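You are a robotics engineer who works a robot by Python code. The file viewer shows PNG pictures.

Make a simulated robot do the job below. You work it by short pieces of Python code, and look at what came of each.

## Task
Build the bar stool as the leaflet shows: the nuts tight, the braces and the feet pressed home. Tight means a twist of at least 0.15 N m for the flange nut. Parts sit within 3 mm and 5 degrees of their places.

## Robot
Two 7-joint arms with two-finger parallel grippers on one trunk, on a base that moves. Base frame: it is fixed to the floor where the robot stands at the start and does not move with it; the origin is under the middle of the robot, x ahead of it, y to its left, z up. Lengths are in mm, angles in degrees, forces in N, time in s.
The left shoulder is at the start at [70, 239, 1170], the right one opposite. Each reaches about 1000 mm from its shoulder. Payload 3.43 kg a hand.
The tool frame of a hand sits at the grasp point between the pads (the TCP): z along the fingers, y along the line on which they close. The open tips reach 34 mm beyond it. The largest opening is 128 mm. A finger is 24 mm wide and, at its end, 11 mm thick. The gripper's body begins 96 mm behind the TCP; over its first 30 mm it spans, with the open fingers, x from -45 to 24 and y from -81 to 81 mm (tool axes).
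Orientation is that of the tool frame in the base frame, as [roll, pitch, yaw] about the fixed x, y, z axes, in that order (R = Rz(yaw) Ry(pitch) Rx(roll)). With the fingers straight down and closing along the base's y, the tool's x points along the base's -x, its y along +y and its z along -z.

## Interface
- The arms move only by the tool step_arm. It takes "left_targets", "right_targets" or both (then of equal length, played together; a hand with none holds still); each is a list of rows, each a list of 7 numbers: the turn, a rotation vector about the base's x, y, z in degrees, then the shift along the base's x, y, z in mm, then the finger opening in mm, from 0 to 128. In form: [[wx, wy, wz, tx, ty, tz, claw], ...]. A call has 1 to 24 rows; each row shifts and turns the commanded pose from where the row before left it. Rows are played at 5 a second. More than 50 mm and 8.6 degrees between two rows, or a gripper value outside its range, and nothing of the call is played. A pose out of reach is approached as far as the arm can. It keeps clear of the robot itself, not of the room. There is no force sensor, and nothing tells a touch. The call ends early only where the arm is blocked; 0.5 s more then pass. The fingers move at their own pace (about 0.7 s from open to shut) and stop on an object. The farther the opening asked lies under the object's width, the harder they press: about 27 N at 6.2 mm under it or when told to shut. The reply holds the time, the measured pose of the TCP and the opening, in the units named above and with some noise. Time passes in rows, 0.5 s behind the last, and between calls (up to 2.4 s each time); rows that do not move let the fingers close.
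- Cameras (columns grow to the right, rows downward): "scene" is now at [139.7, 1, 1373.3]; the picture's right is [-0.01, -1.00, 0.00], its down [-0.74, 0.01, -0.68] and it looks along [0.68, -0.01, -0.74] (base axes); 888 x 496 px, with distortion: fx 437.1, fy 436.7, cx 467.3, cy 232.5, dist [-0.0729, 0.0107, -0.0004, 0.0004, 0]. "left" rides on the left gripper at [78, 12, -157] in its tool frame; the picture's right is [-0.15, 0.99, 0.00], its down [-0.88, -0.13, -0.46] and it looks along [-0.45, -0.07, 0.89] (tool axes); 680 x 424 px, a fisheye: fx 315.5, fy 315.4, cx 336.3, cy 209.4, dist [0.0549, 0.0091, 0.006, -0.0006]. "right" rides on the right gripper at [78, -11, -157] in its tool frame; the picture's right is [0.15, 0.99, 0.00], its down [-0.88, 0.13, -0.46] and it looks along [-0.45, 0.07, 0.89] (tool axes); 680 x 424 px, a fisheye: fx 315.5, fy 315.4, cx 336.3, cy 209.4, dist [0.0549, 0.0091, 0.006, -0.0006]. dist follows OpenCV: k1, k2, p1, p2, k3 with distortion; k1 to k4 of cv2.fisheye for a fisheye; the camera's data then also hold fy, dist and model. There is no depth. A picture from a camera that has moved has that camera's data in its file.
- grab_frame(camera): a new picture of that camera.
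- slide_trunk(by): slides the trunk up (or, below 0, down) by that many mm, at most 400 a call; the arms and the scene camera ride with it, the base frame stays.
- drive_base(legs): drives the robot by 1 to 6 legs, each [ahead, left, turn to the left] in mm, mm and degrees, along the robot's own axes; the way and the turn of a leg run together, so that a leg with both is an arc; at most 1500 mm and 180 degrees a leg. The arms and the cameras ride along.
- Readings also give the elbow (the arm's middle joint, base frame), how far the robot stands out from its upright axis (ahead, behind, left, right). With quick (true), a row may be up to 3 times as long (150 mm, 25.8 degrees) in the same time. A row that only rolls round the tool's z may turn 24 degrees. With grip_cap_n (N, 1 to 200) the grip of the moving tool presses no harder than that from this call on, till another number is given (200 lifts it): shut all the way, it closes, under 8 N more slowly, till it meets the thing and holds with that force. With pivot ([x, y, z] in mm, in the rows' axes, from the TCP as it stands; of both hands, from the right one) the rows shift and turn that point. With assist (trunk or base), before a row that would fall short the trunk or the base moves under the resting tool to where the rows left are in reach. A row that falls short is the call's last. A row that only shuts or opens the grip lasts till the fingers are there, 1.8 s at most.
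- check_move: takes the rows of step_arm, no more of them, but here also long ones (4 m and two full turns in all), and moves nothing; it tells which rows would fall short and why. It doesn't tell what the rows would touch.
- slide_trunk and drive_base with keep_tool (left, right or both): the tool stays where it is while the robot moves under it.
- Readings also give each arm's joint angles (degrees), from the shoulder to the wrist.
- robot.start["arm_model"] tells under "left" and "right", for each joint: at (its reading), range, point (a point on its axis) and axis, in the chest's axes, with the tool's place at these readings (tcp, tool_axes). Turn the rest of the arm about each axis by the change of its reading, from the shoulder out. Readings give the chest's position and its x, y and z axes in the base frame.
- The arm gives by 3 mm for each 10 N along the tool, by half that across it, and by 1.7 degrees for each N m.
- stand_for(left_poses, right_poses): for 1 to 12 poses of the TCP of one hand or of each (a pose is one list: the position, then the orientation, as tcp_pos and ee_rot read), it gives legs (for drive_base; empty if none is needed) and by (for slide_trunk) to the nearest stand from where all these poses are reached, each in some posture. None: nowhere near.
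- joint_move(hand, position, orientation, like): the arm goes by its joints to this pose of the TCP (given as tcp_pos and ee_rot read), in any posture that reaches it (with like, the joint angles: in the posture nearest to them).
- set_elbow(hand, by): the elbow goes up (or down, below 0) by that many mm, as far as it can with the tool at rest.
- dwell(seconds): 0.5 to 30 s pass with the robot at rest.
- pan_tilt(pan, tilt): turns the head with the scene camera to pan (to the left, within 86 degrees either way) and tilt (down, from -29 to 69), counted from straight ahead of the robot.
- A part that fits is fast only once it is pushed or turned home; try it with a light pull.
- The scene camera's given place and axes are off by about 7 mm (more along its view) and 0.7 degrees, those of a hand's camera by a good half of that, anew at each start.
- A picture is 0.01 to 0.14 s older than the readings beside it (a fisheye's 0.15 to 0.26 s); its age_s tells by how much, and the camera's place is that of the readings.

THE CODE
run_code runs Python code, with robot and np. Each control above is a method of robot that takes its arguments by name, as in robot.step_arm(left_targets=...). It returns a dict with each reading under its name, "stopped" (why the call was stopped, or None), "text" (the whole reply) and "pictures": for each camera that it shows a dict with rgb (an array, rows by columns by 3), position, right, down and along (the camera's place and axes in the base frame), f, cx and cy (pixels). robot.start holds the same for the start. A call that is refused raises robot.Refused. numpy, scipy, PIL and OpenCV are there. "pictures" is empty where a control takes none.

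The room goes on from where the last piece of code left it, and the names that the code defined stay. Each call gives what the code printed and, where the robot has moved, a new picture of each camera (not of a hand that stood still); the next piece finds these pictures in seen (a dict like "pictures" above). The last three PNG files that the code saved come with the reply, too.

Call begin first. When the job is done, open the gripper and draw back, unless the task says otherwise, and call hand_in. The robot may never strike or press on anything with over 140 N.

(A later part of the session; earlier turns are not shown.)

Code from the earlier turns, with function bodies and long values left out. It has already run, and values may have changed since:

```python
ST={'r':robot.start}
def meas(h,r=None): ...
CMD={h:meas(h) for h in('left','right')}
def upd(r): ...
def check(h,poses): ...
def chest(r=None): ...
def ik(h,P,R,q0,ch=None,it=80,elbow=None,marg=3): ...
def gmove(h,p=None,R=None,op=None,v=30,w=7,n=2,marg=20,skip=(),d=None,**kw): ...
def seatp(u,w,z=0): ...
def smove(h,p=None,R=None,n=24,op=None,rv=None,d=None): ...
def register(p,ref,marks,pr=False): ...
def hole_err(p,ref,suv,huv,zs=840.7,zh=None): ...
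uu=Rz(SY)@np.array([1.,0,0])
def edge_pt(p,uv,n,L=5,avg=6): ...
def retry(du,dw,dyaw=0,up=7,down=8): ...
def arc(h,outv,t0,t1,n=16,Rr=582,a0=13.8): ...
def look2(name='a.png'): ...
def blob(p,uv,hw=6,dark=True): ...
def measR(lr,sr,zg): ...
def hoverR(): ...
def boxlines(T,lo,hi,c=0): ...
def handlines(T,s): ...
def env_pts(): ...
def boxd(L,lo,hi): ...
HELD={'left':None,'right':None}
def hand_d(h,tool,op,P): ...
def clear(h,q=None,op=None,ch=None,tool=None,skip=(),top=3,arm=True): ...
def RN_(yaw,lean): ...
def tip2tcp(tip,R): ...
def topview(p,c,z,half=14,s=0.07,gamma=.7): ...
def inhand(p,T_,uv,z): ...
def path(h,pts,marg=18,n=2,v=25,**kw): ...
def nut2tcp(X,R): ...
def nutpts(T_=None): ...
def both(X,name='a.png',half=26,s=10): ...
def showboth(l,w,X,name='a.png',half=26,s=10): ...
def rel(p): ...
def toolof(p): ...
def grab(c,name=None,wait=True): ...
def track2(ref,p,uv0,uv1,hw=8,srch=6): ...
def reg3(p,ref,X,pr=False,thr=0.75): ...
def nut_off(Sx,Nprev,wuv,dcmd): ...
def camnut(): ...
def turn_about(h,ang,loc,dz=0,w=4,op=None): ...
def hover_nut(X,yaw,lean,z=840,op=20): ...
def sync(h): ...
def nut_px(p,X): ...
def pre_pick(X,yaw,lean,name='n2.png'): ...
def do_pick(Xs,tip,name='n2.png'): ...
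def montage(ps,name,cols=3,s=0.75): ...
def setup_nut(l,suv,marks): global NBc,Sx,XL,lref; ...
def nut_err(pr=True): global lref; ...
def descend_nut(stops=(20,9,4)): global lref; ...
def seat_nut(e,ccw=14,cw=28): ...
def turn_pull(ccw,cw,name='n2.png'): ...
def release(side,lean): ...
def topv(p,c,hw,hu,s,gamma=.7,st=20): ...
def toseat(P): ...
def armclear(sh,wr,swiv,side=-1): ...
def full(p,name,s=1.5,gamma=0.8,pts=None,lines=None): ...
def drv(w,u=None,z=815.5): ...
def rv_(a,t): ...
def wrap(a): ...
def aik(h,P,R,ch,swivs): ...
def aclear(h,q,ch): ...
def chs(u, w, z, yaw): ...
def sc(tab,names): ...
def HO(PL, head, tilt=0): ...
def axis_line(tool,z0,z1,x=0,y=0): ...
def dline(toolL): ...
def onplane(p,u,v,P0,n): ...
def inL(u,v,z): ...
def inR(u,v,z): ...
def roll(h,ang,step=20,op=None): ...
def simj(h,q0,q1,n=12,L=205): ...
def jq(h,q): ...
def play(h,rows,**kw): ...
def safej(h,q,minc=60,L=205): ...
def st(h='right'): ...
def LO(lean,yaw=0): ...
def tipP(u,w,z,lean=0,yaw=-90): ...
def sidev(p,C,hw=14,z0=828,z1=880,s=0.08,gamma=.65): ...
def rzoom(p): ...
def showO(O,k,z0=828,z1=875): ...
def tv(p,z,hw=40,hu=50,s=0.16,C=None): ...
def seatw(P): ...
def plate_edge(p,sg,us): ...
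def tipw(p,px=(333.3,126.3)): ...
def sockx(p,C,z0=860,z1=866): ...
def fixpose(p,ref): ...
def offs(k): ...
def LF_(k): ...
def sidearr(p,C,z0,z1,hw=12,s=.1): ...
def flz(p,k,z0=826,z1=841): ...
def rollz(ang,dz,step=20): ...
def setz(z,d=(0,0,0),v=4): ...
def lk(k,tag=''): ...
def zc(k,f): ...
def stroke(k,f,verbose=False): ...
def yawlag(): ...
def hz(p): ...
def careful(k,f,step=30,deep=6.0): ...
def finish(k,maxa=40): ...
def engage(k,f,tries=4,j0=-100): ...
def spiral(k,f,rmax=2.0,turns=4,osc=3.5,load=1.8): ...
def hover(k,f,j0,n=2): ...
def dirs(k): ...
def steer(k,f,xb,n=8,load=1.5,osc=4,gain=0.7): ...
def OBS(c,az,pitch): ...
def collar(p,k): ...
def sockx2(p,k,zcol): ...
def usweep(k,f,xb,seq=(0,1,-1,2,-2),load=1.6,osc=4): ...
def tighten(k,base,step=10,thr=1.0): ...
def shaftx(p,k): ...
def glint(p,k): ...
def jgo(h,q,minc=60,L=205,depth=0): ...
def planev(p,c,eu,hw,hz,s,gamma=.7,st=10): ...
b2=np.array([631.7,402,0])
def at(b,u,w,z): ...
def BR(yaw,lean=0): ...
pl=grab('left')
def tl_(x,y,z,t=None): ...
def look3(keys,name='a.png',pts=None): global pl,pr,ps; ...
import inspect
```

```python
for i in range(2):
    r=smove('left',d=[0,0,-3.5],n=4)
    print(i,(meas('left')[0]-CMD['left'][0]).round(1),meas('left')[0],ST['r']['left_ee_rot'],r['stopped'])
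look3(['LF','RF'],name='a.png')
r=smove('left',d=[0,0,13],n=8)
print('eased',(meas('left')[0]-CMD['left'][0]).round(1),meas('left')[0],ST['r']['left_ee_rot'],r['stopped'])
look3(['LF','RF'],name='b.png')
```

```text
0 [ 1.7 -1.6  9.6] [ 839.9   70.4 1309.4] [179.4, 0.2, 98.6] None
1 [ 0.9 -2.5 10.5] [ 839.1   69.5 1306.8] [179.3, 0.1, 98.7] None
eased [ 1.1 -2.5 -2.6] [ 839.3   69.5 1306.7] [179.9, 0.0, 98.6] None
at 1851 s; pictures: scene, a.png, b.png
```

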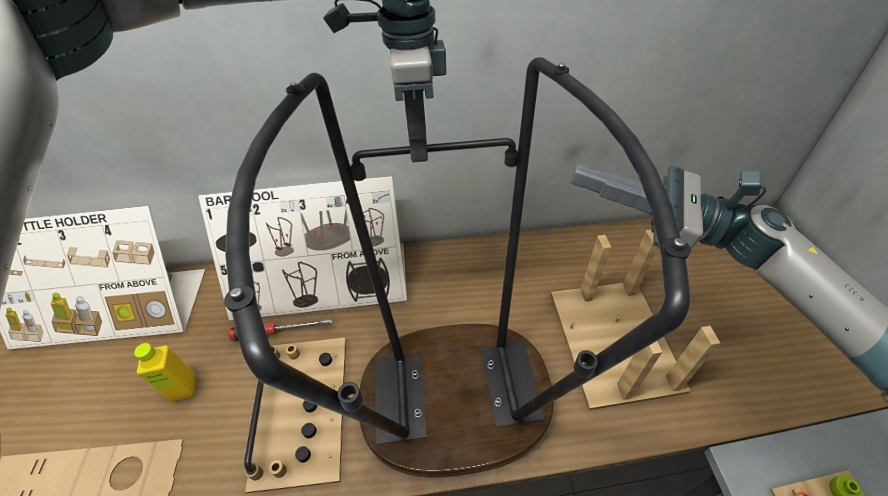

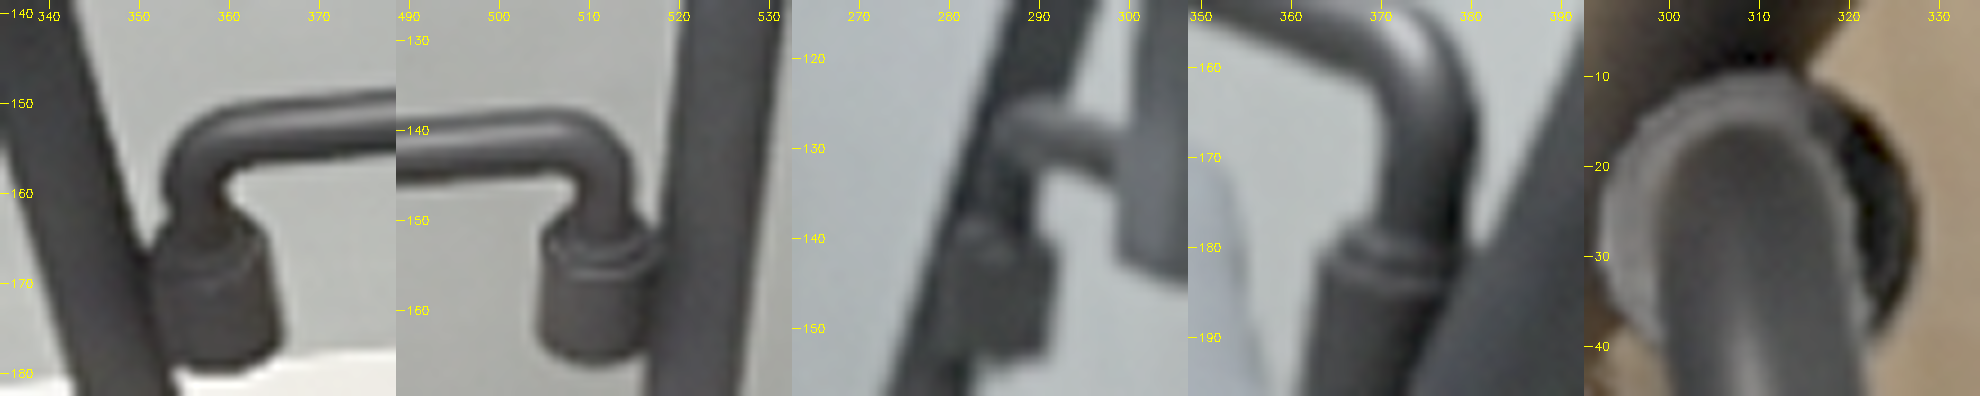

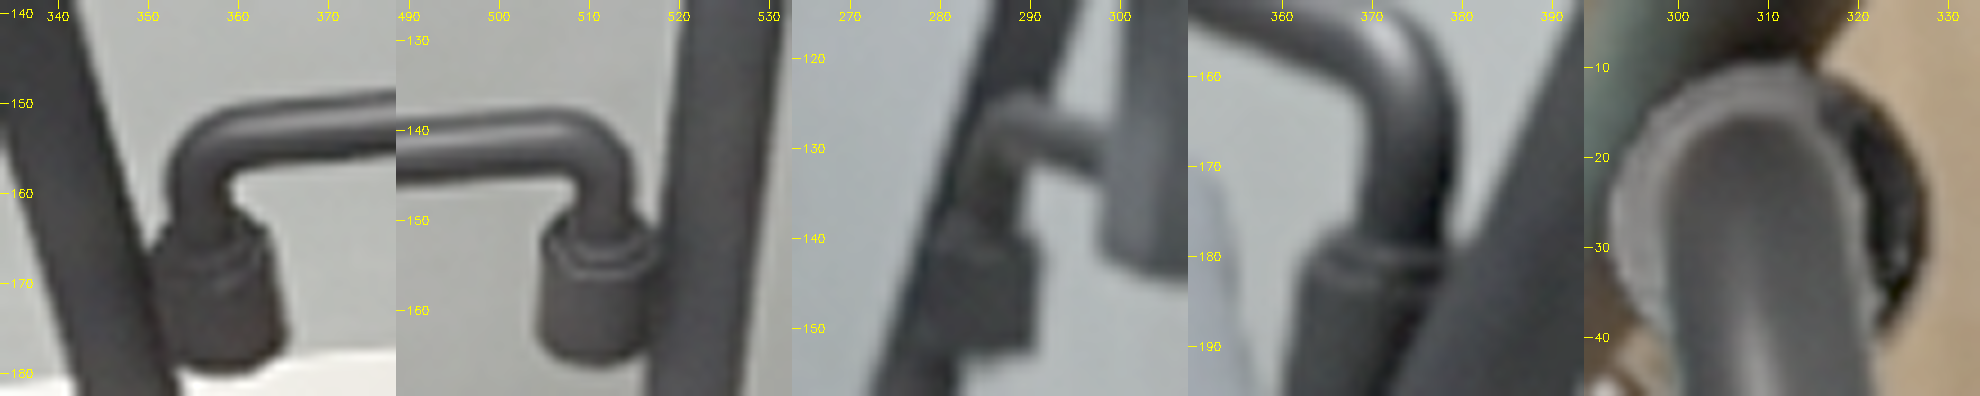

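```python
def lagn(h,n=3):
    L=[]
    for i in range(n):
        r=robot.dwell(seconds=0.5); upd(r); L.append(meas(h)[0]-CMD[h][0])
    return np.mean(L,0).round(1)
print('lag',lagn('left'))
r=smove('left',d=[0,0,1.2],n=3)
print('lag',lagn('left'),meas('left')[0])
look3(['LF','RF'],name='a.png')
r=smove('left',d=[0,-1.5,-4],n=4)
print('lag',lagn('left'),meas('left')[0])
look3(['LF','RF'],name='b.png')
```

```text
lag [ 1.  -2.5 -2.6]
lag [ 1.  -2.5 -3.8] [ 839.2   69.5 1306.7]
lag [ 1.  -1.   0.2] [ 839.2   69.5 1306.7]
at 1860 s; pictures: scene, a.png, b.png
```

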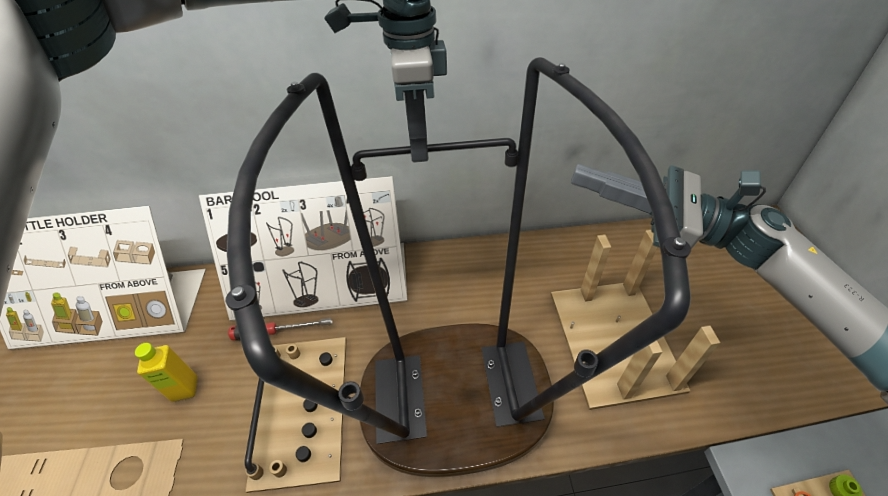

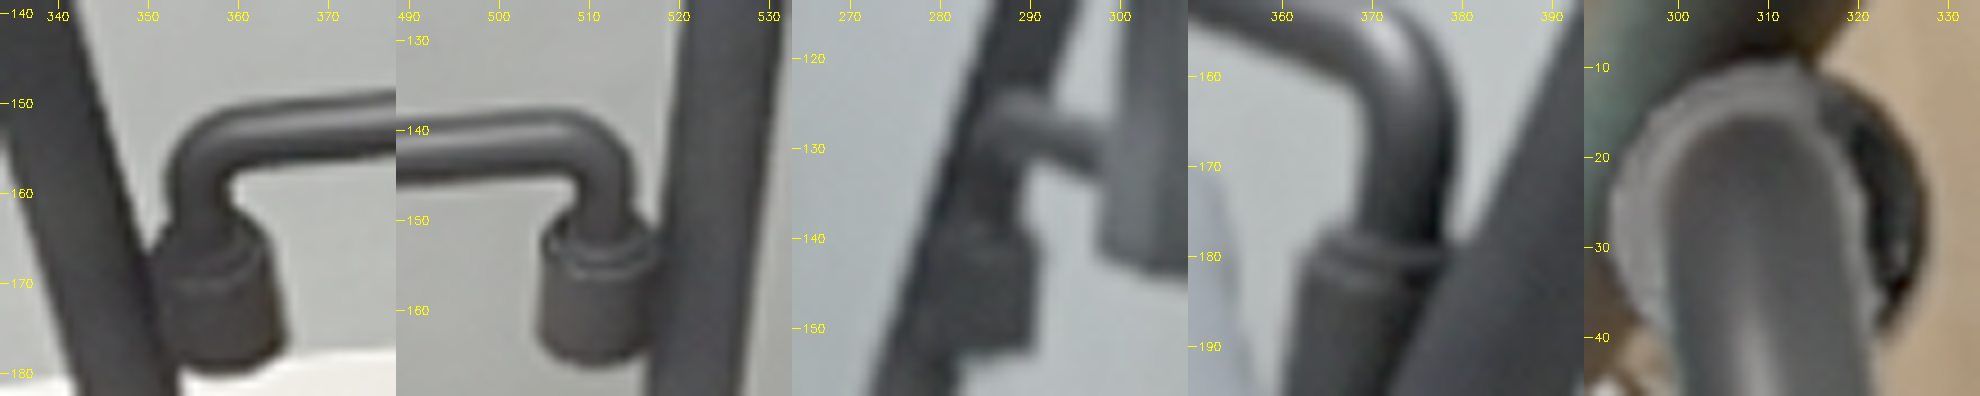

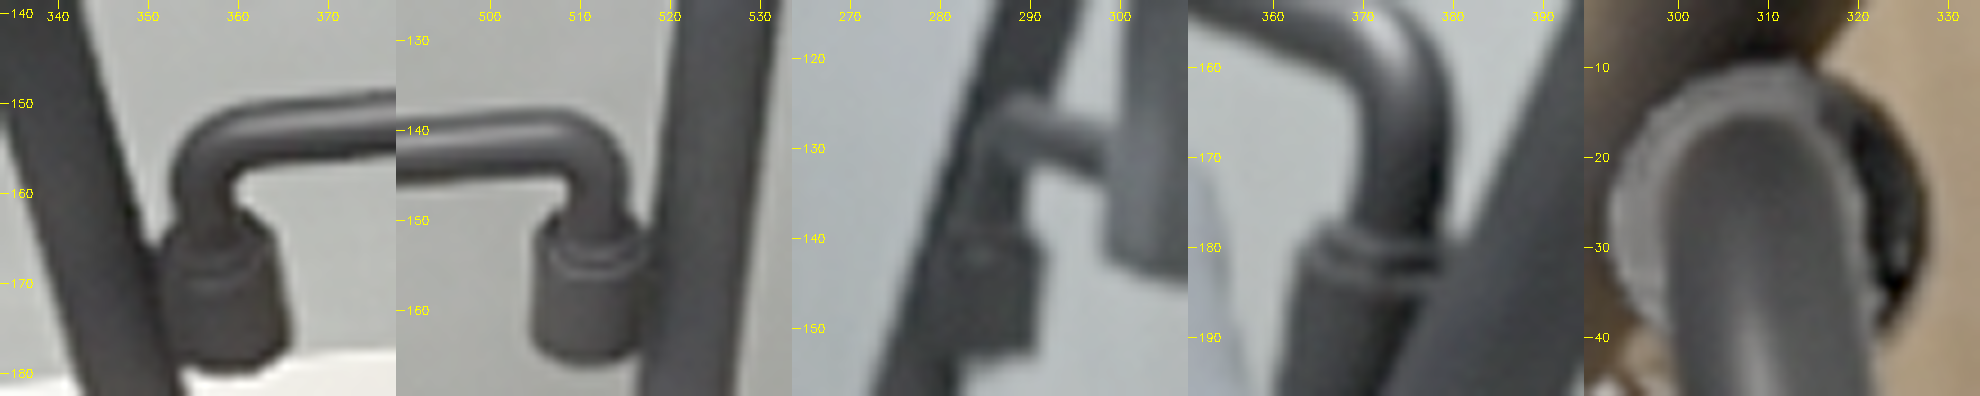

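```python
smove('left',op=30,n=3)
HELD['left']=None
smove('left',d=[0,0,35],n=6)
smove('left',op=0,n=3)
st('left');print(toseat(meas('left')[0]) if 'toseat' in globals() else '')
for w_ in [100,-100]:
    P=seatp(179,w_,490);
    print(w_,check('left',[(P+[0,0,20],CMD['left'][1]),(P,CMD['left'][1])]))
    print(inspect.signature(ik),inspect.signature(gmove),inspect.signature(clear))
look3(['LF','RF'])
```

```text
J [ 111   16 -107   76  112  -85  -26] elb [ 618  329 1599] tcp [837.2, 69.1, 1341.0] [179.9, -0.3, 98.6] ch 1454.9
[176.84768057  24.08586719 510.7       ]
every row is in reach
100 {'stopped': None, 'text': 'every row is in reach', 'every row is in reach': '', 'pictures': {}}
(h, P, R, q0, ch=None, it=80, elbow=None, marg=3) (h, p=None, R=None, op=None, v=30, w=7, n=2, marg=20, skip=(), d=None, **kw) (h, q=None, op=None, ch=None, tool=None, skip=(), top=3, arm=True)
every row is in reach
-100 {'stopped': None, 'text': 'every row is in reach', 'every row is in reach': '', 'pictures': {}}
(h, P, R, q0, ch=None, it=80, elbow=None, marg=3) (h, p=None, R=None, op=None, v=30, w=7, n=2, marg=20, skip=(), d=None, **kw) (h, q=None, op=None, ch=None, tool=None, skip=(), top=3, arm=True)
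at 1865 s; pictures: scene, left, a.png
```

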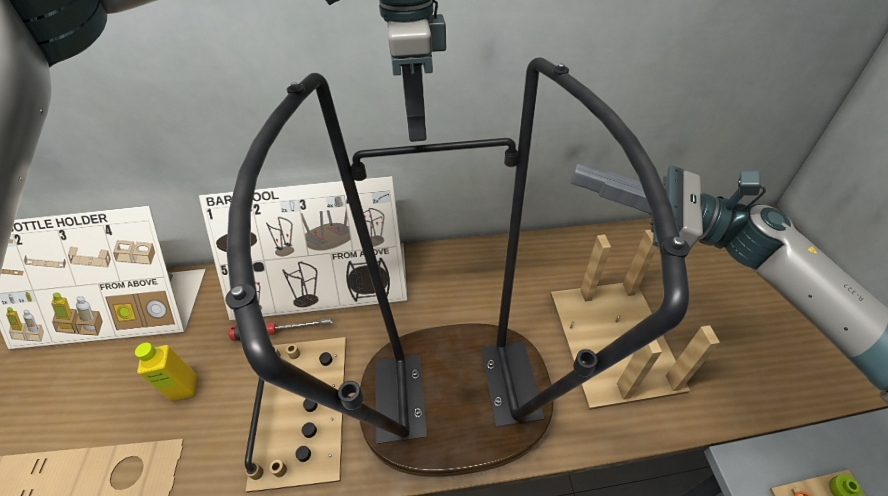

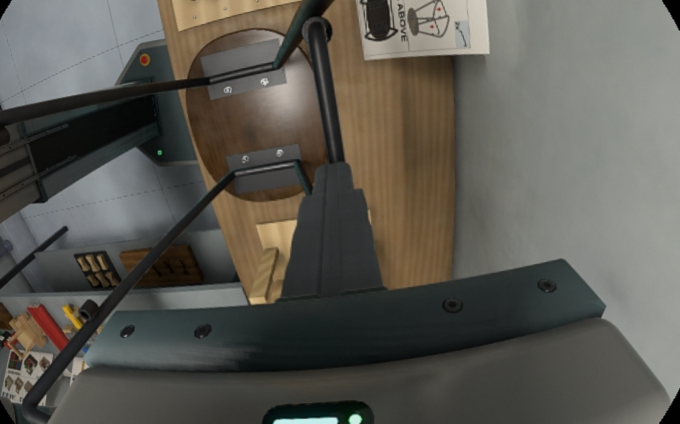

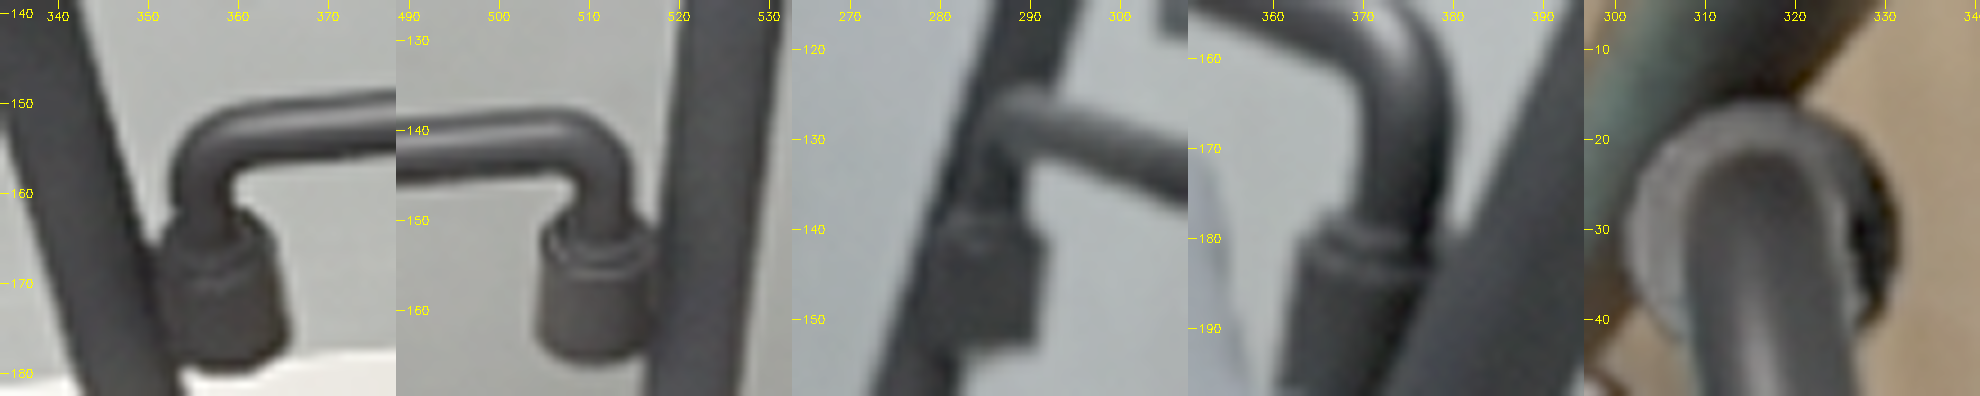

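```python
def press(h,steps,d=np.array([0,0,-1.]),lim=12,n=4):
    for s in steps:
        r=smove(h,d=d*s,n=n)
        lag=meas(h)[0]-CMD[h][0]
        print('  lag',lag.round(1),toseat(meas(h)[0]).round(1),ST['r'][h+'_ee_rot'],r['stopped'])
        if -lag@d>=lim or r['stopped']: break
Rb=CMD['left'][1]
for w_ in [95,-95]:
    P=seatp(179.5,w_,490)
    q=ik('left',P,Rb,ST['r']['left_joint angles'],chest())
    q=q[0] if isinstance(q,tuple) else q
    print(w_,np.round(q),clear('left',q=q,op=0))
r=gmove('left',seatp(179.5,95,508),Rb,marg=12)
st('left');print(toseat(meas('left')[0]))
look3(['LF','RF'])
```

```text
95 [ 110.   25. -108.   82.  109.  -84.  -29.] [(16, ('finger', 'frame1')), (31, ('body', 'frame1')), (62, ('cam', 'frame1'))]
-95 [ 107.    0. -106.   57.  112.  -86.  -27.] [(17, ('finger', 'frame2')), (20, ('body', 'frame2')), (64, ('upper', 'frame1'))]
J [ 112   25 -108   83  110  -85  -28] elb [ 597  394 1595] tcp [826.0, 139.3, 1337.9] [179.9, -0.3, 98.6] ch 1458.2
[175.89879704  95.16736704 507.6       ]
at 1868 s; pictures: scene, left, a.png
```

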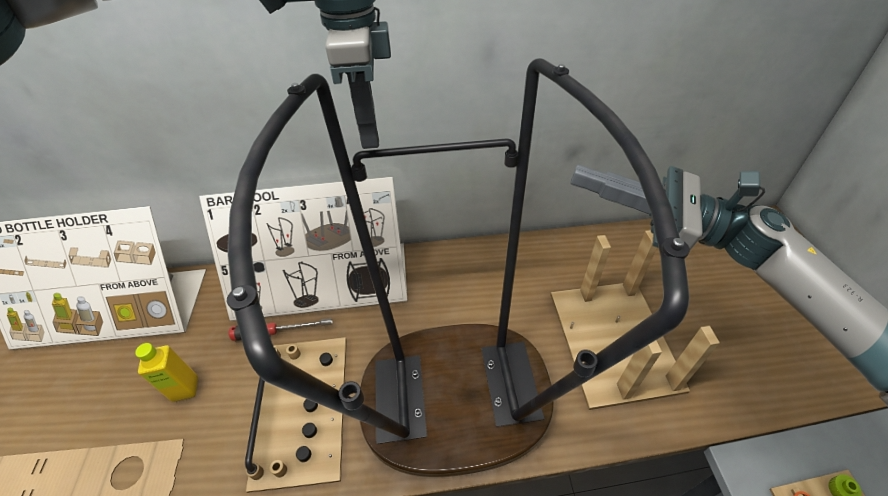

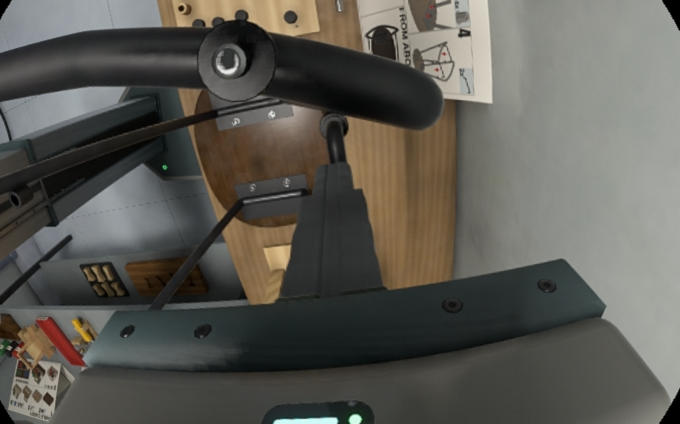

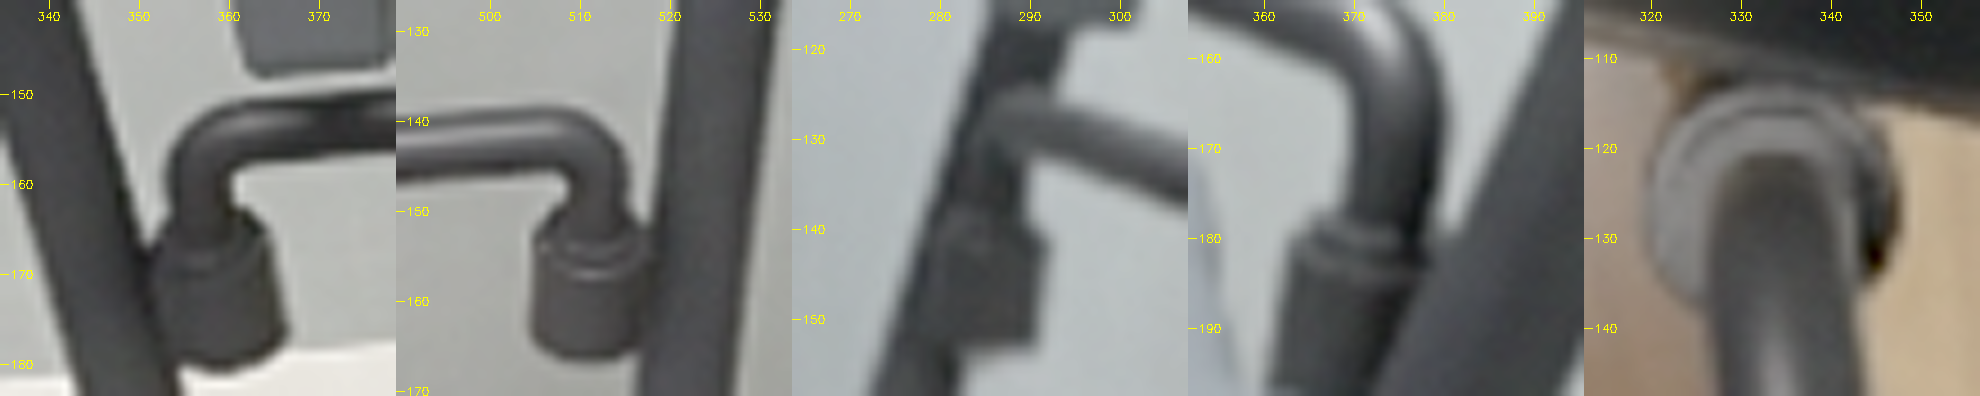

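```python
PIN_LF=[pl]
smove('left',d=uu*2.5+np.array([0,0,-7]),n=4)
print(toseat(meas('left')[0]))
press('left',[5,4,3,3,3,2,2],lim=11.5)
look3(['LF','RF'])
PIN_LF.append(pl)
smove('left',d=seatp(0,0,512)[2]*np.array([0,0,1])-CMD['left'][0]*[0,0,1],n=6)
print(toseat(meas('left')[0]))
```

```text
[180.20730689  93.52823834 502.2       ]
  lag [-1.3 -1.5 -0.6] [180.5  93.7 495.4] [179.9, -0.3, 98.7] None
  lag [-1.  -1.9  3.6] [180.8  93.2 495.6] [179.9, -0.2, 98.5] None
  lag [-1.1 -1.9  6.5] [180.7  93.3 495.5] [179.8, -0.1, 98.5] None
  lag [-1.1 -1.9  9.4] [180.7  93.3 495.4] [179.8, -0.1, 98.5] None
  lag [-1.2 -1.9 12.4] [180.6  93.3 495.4] [179.5, 0.0, 98.6] None
[180.67110178  92.55105141 511.2       ]
at 1877 s; pictures: scene, left, a.png
```

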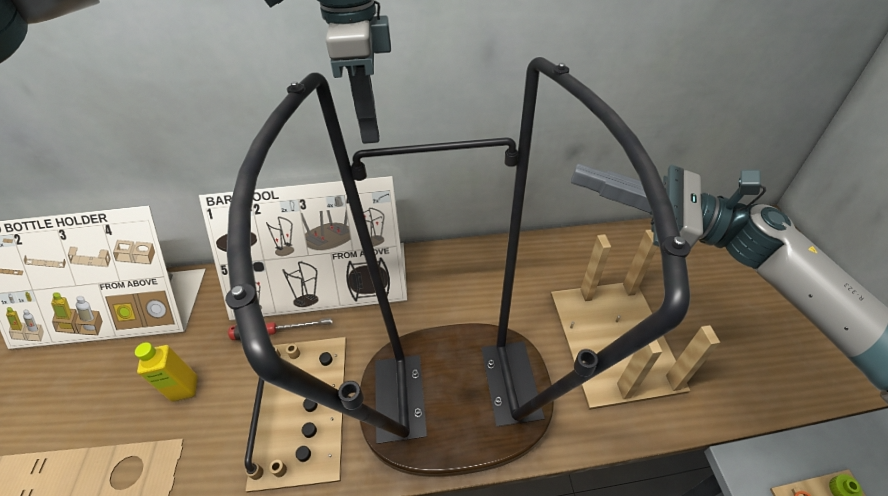

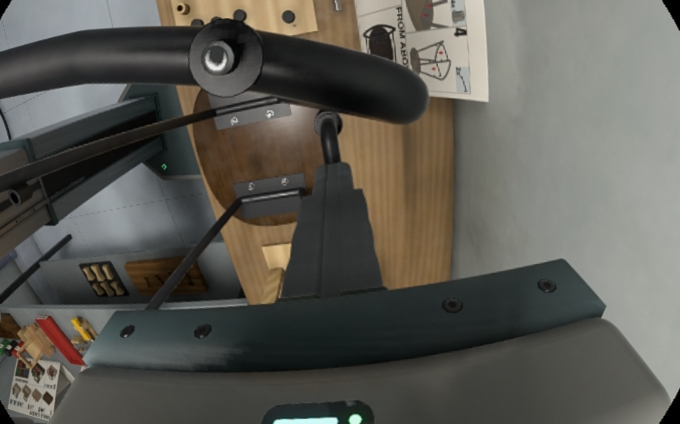

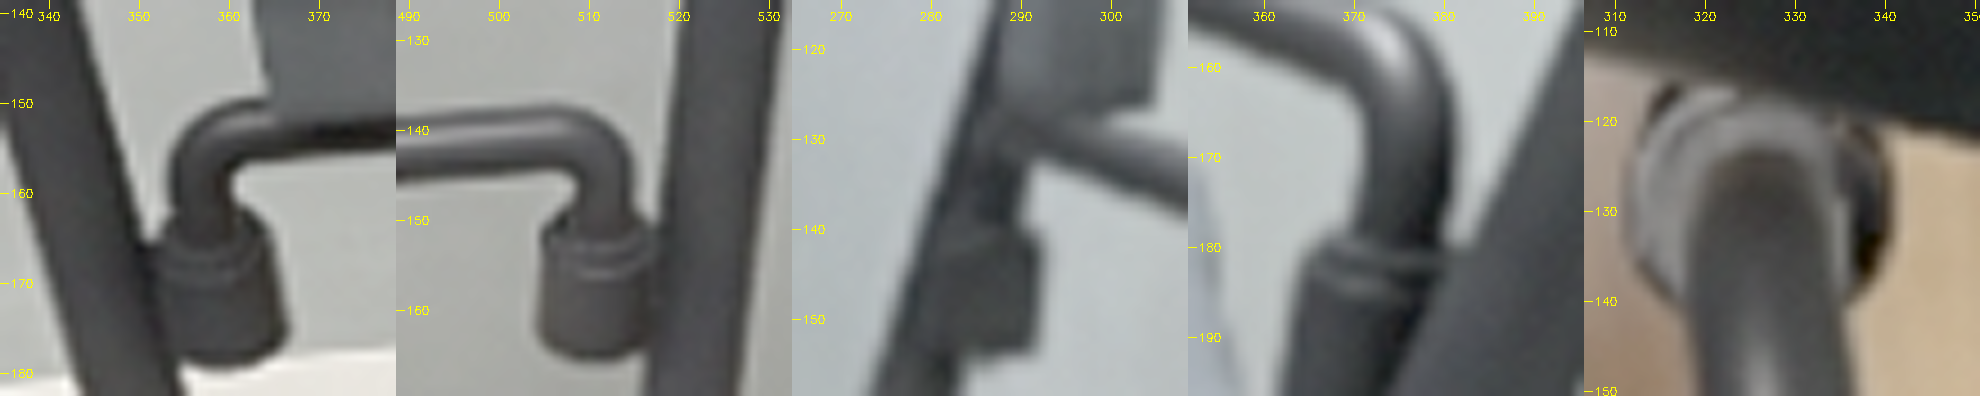

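```python
PIN_LF.append(grab('left'))
r=gmove('left',seatp(179.5,50,512),Rb,marg=12);PIN_LF.append(grab('left'))
r=gmove('left',seatp(179.5,-90,508),Rb,marg=12)
print(toseat(meas('left')[0]),clear('left'))
st('left');st('right')
look3(['LF','RF'])
```

```text
[178.55713808 -90.96598092 504.8       ] [(32, ('finger', 'frame2')), (34, ('body', 'frame2')), (69, ('upper', 'frame1'))]
J [ 108    1 -106   59  113  -87  -27] elb [ 630  217 1580] tcp [855.5, -44.5, 1335.1] [-179.9, -0.2, 98.5] ch 1456.1
J [ 31  50 -36 101 -29  39 -88] elb [ 391 -556 1224] tcp [772.7, -187.2, 1279.1] [-1.6, -82.1, -107.8] ch 1456.1
at 1885 s; pictures: scene, left, a.png
```

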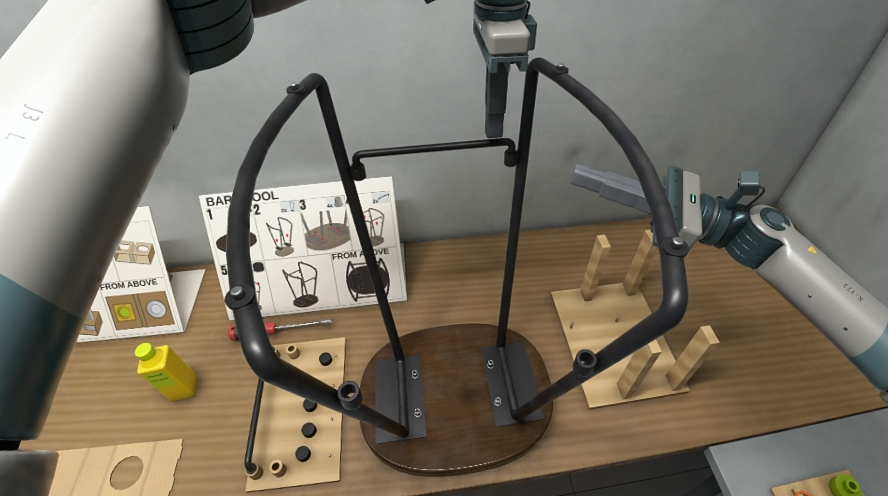

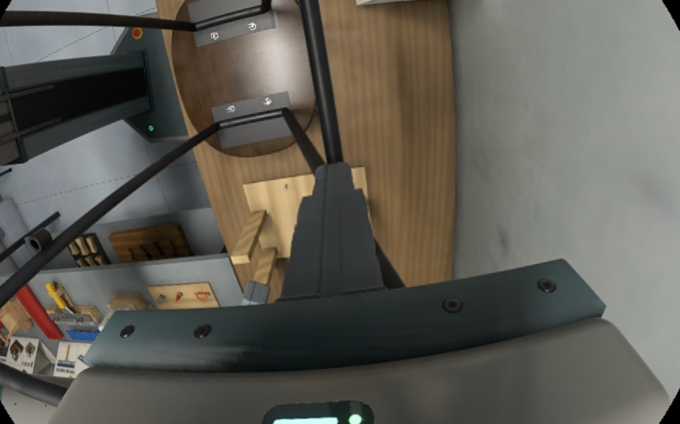

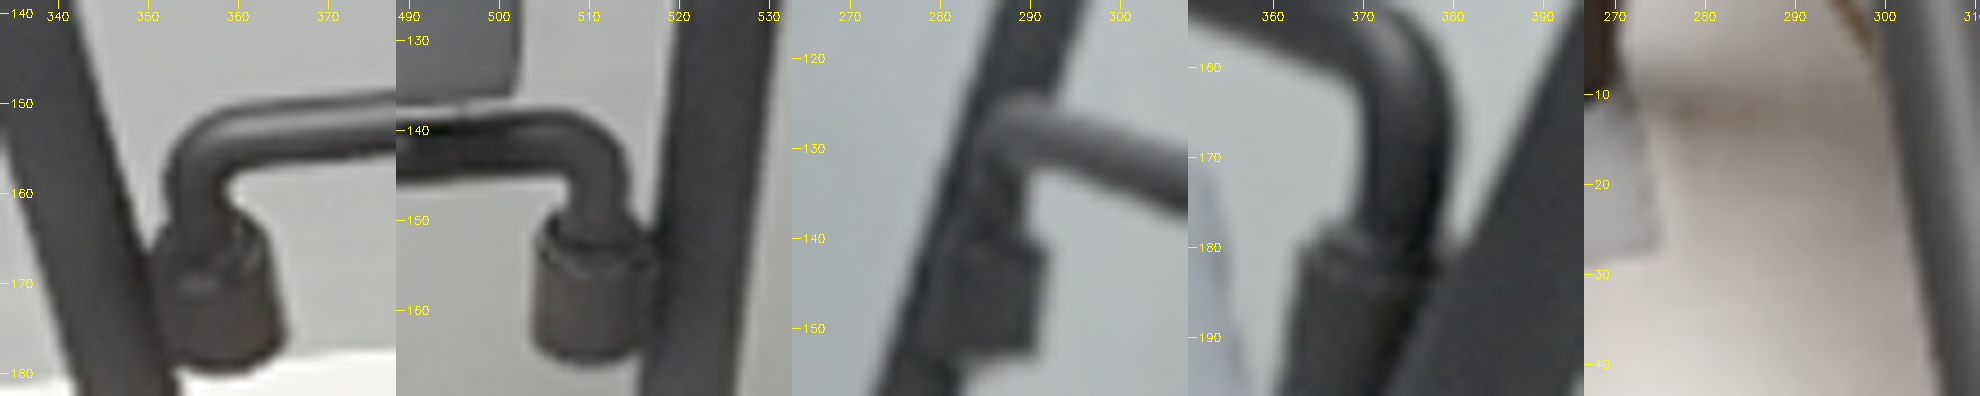

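```python
press('left',[8,4,4,3,3,2,2,2],lim=11.5)
look3(['LF','RF'])
smove('left',d=[0,0,seatp(0,0,520)[2]-CMD['left'][0][2]],n=6)
print(toseat(meas('left')[0]))
```

```text
lag [-2.8 -1.2 -2. ] [176.6 -90.8 498. ] [-179.9, -0.2, 98.5] None
  lag [-1.5 -1.4 -1. ] [177.8 -91.2 495. ] [-179.9, -0.2, 98.5] None
  lag [-1.7 -1.6  2.9] [177.6 -91.3 494.9] [179.8, -0.1, 98.6] None
  lag [-1.7 -1.6  5.8] [177.6 -91.3 494.8] [179.7, -0.1, 98.6] None
  lag [-1.9 -1.6  8.8] [177.4 -91.3 494.8] [179.5, 0.0, 98.7] None
  lag [-1.9 -1.6 10.7] [177.4 -91.3 494.7] [179.4, 0.0, 98.7] None
  lag [-2.  -1.6 12.7] [177.3 -91.3 494.7] [179.4, 0.1, 98.7] None
[179.14666003 -92.46680199 520.3       ]
at 1896 s; pictures: scene, left, a.png
```

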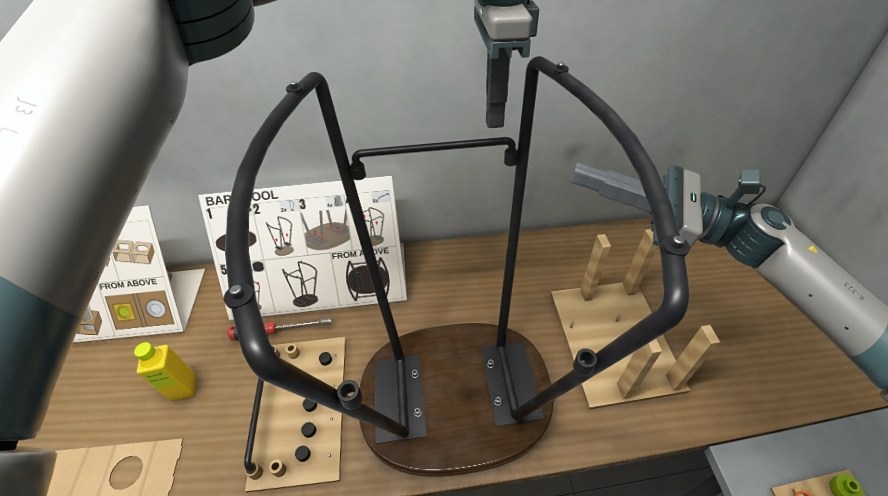

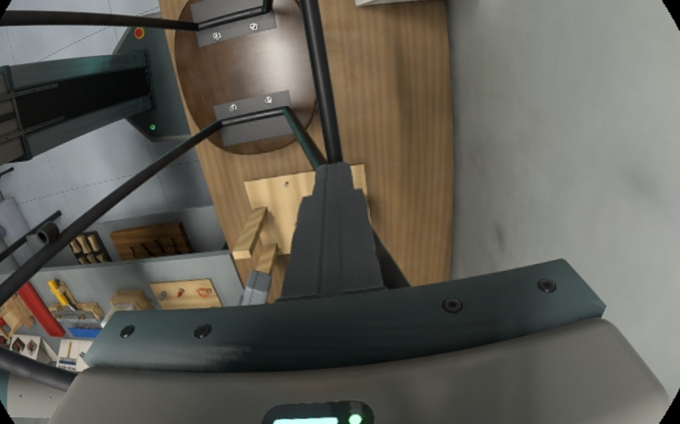

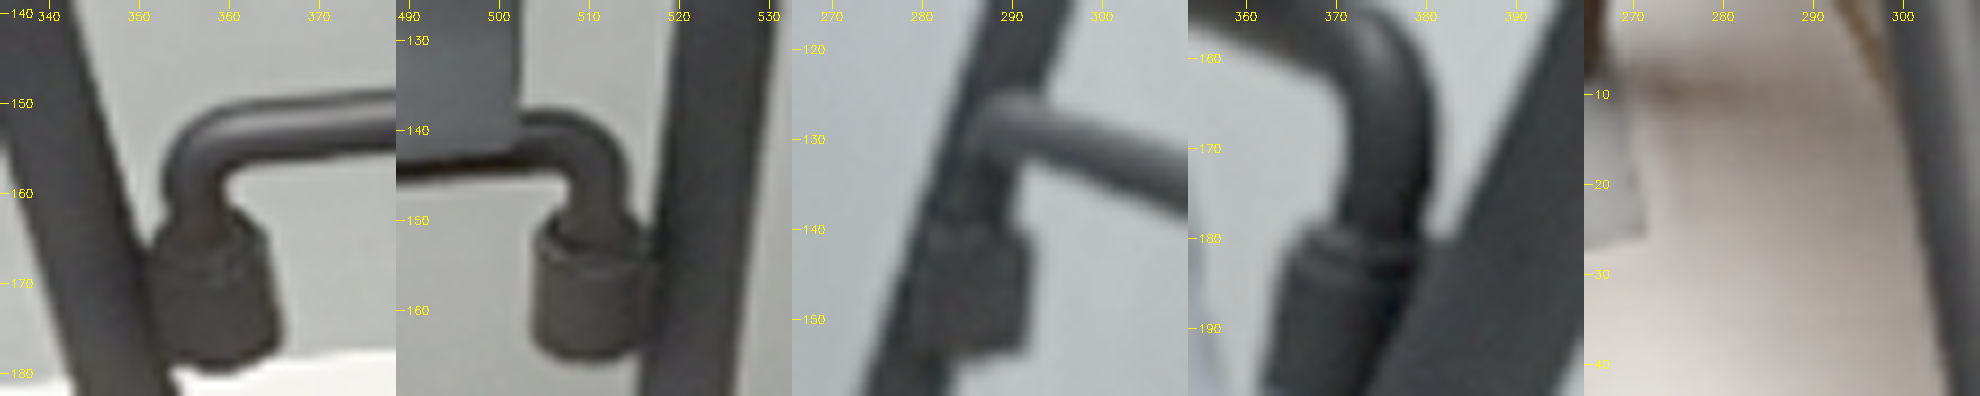

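```python
ok=path('left',[(seatp(179,-60,540),Rb),(seatp(120,20,600),Rb),(seatp(20,25,660),BR(-90)),(seatp(10,35,670),BR(0)),(seatp(-15,120,680),BR(0)),(seatp(-15,280,680),BR(0)),(seatp(10,340,660),BR(0))])
st('left')
```

```text
[177. -61. 540.] elb [ -8. 229. 772.] [(67, ('finger', 'frame2')), (79, ('body', 'frame2'))]
[119.  16. 599.] elb [-32. 326. 818.] [(126, ('upper', 'frame1')), (138, ('finger', 'frame1'))]
[ 20.  20. 661.] elb [-65. 352. 872.] [(142, ('upper', 'frame1')), (172, ('finger', 'frame1'))]
[  7.  34. 671.] elb [-128.  345.  944.] [(157, ('upper', 'frame1')), (165, ('finger', 'frame1'))]
[-19. 117. 679.] elb [-156.  432.  940.] [(100, ('finger', 'frame1')), (163, ('upper', 'frame1'))]
[-19. 283. 681.] elb [-200.  564.  871.] [(97, ('finger', 'frame1')), (167, ('upper', 'frame1'))]
[  8. 338. 660.] elb [-206.  600.  836.] [(127, ('finger', 'frame1')), (165, ('upper', 'frame1'))]
J [ 147   56 -122  110  123  -98   55] elb [ 375  583 1666] tcp [625.0, 355.5, 1490.5] [179.8, -0.2, -171.8] ch 1456.9
at 1922 s; pictures: scene, left
```

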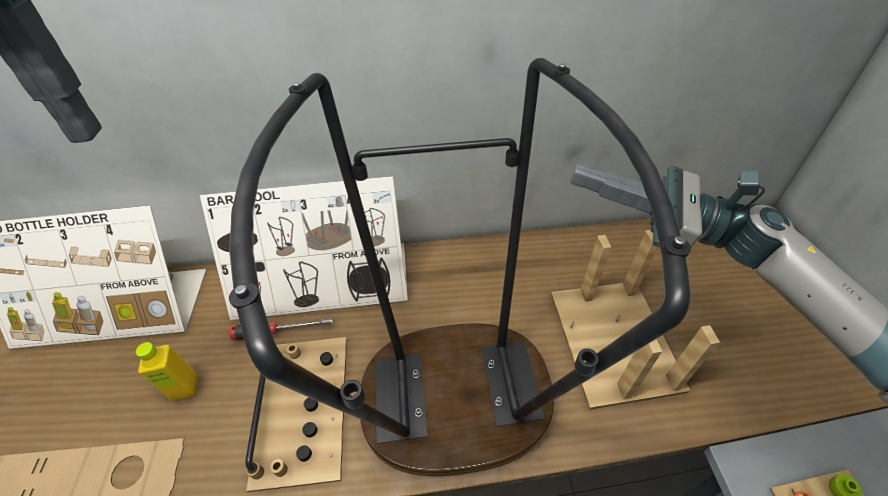

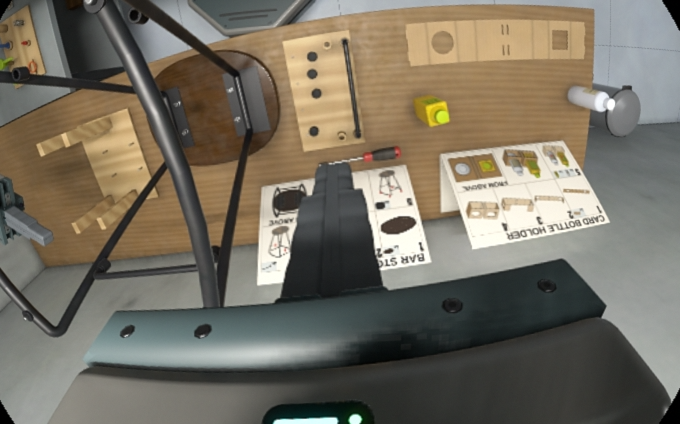

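```python
RB=RN_(0,0)
print(toseat(at(b2,-28,0,880)))
ok=path('left',[(seatp(0,370,500),RB),(seatp(0,375,300),RB)])
st('left')
print(check('left',[(at(b2,-28,0,980),RB),(at(b2,-28,0,880),RB)])['text'])
```

```text
[ -6.44368977 383.16420168  49.7       ]
[ -0. 369. 498.] elb [-206.  640.  748.] [(91, ('body', 'frame1')), (137, ('finger', 'frame1'))]
[ -1. 373. 297.] elb [-173.  641.  655.] [(106, ('wrist', 'frame1')), (116, ('fore', 'frame1'))]
J [ 105   68 -125  124   83  -70   64] elb [ 402  629 1486] tcp [610.8, 388.5, 1127.6] [179.7, -0.2, -171.8] ch 1454.7
every row is in reach
every row is in reach
at 1930 s; pictures: scene, left
```

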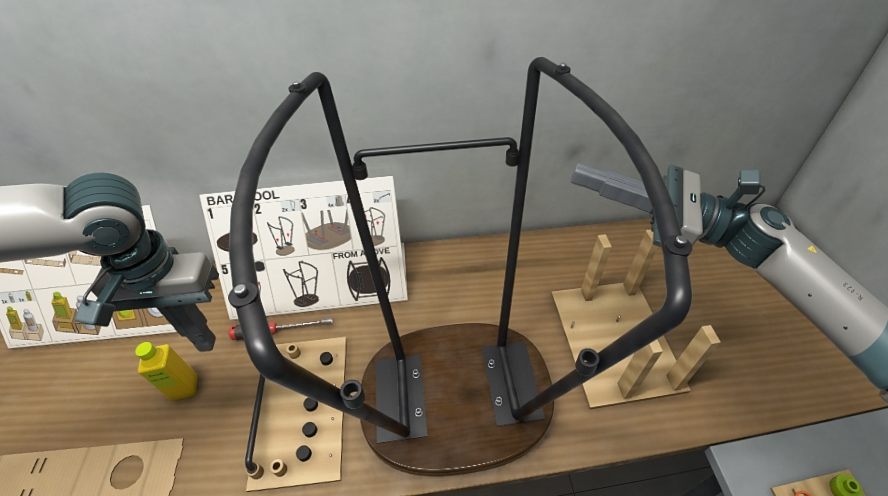

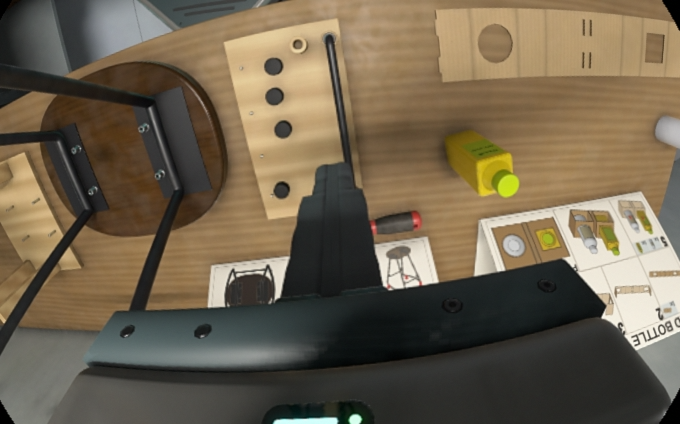

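```python
FEETP=[grab('left')]
r=gmove('left',at(b2,-28,0,1000),RB,op=30,marg=15);FEETP.append(grab('left'))
r=gmove('left',at(b2,-28,0,925),RB,op=30,marg=5)
pl=grab('left');FEETP.append(pl)
st('left');print(meas('left')[0]-CMD['left'][0],clear('left'))
e1=at(b2,-120.5,0,857);e2=at(b2,120.5,0,857)
full(pl,'a.png',pts=[e1,e2,at(b2,-28,0,857),at(b2,-70,0,857),at(b2,30,0,857),at(b2,70,0,857)])
```

```text
J [  76   60 -123  109   65  -51   67] elb [ 442  600 1386] tcp [602.8, 396.8, 924.6] [179.9, 0.0, -171.8] ch 1456.7
[-1.19327791 -1.15802637 -0.4       ] [(35, ('finger', 'braces')), (109, ('body', 'bottle')), (134, ('finger', 'bottle'))]
at 1938 s; pictures: scene, left, a.png
```

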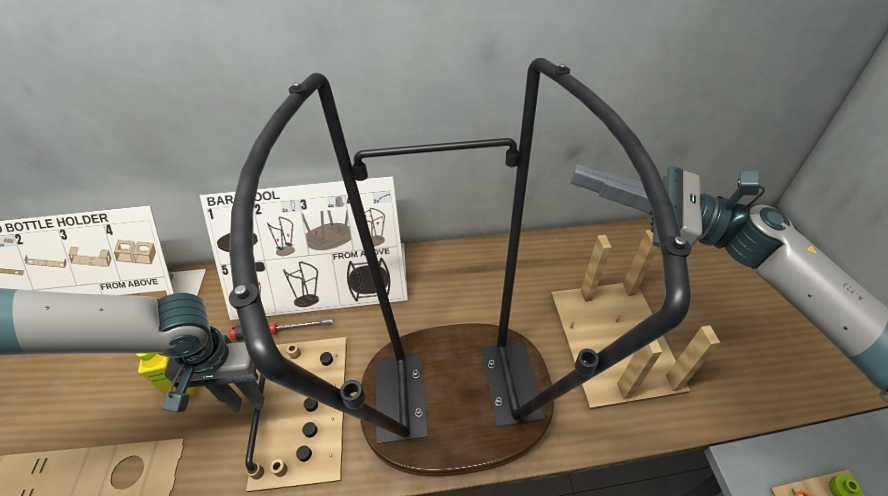

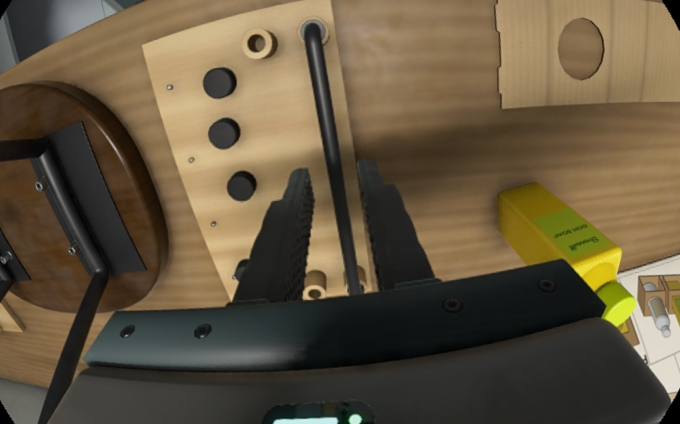

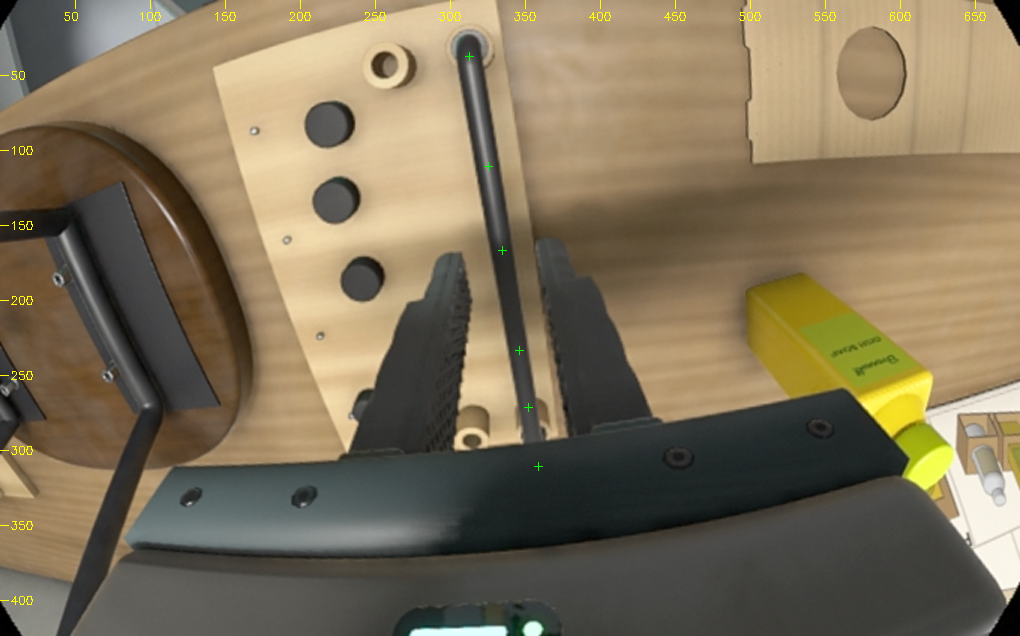

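```python
smove('left',at(b2,-28,0.3,880),RB,n=8,op=30)
print(meas('left')[0]-at(b2,-28,0,880),ST['r']['left_ee_rot'])
pl=grab('left');FEETP.append(pl)
full(pl,'a.png',pts=[e1,e2,at(b2,-28,0,857),at(b2,-70,0,857),at(b2,30,0,857),at(b2,70,0,857)])
```

```text
[-2.49327791 -0.35802637 -1.8       ] [179.9, -0.1, -171.8]
at 1941 s; pictures: scene, left, a.png
```

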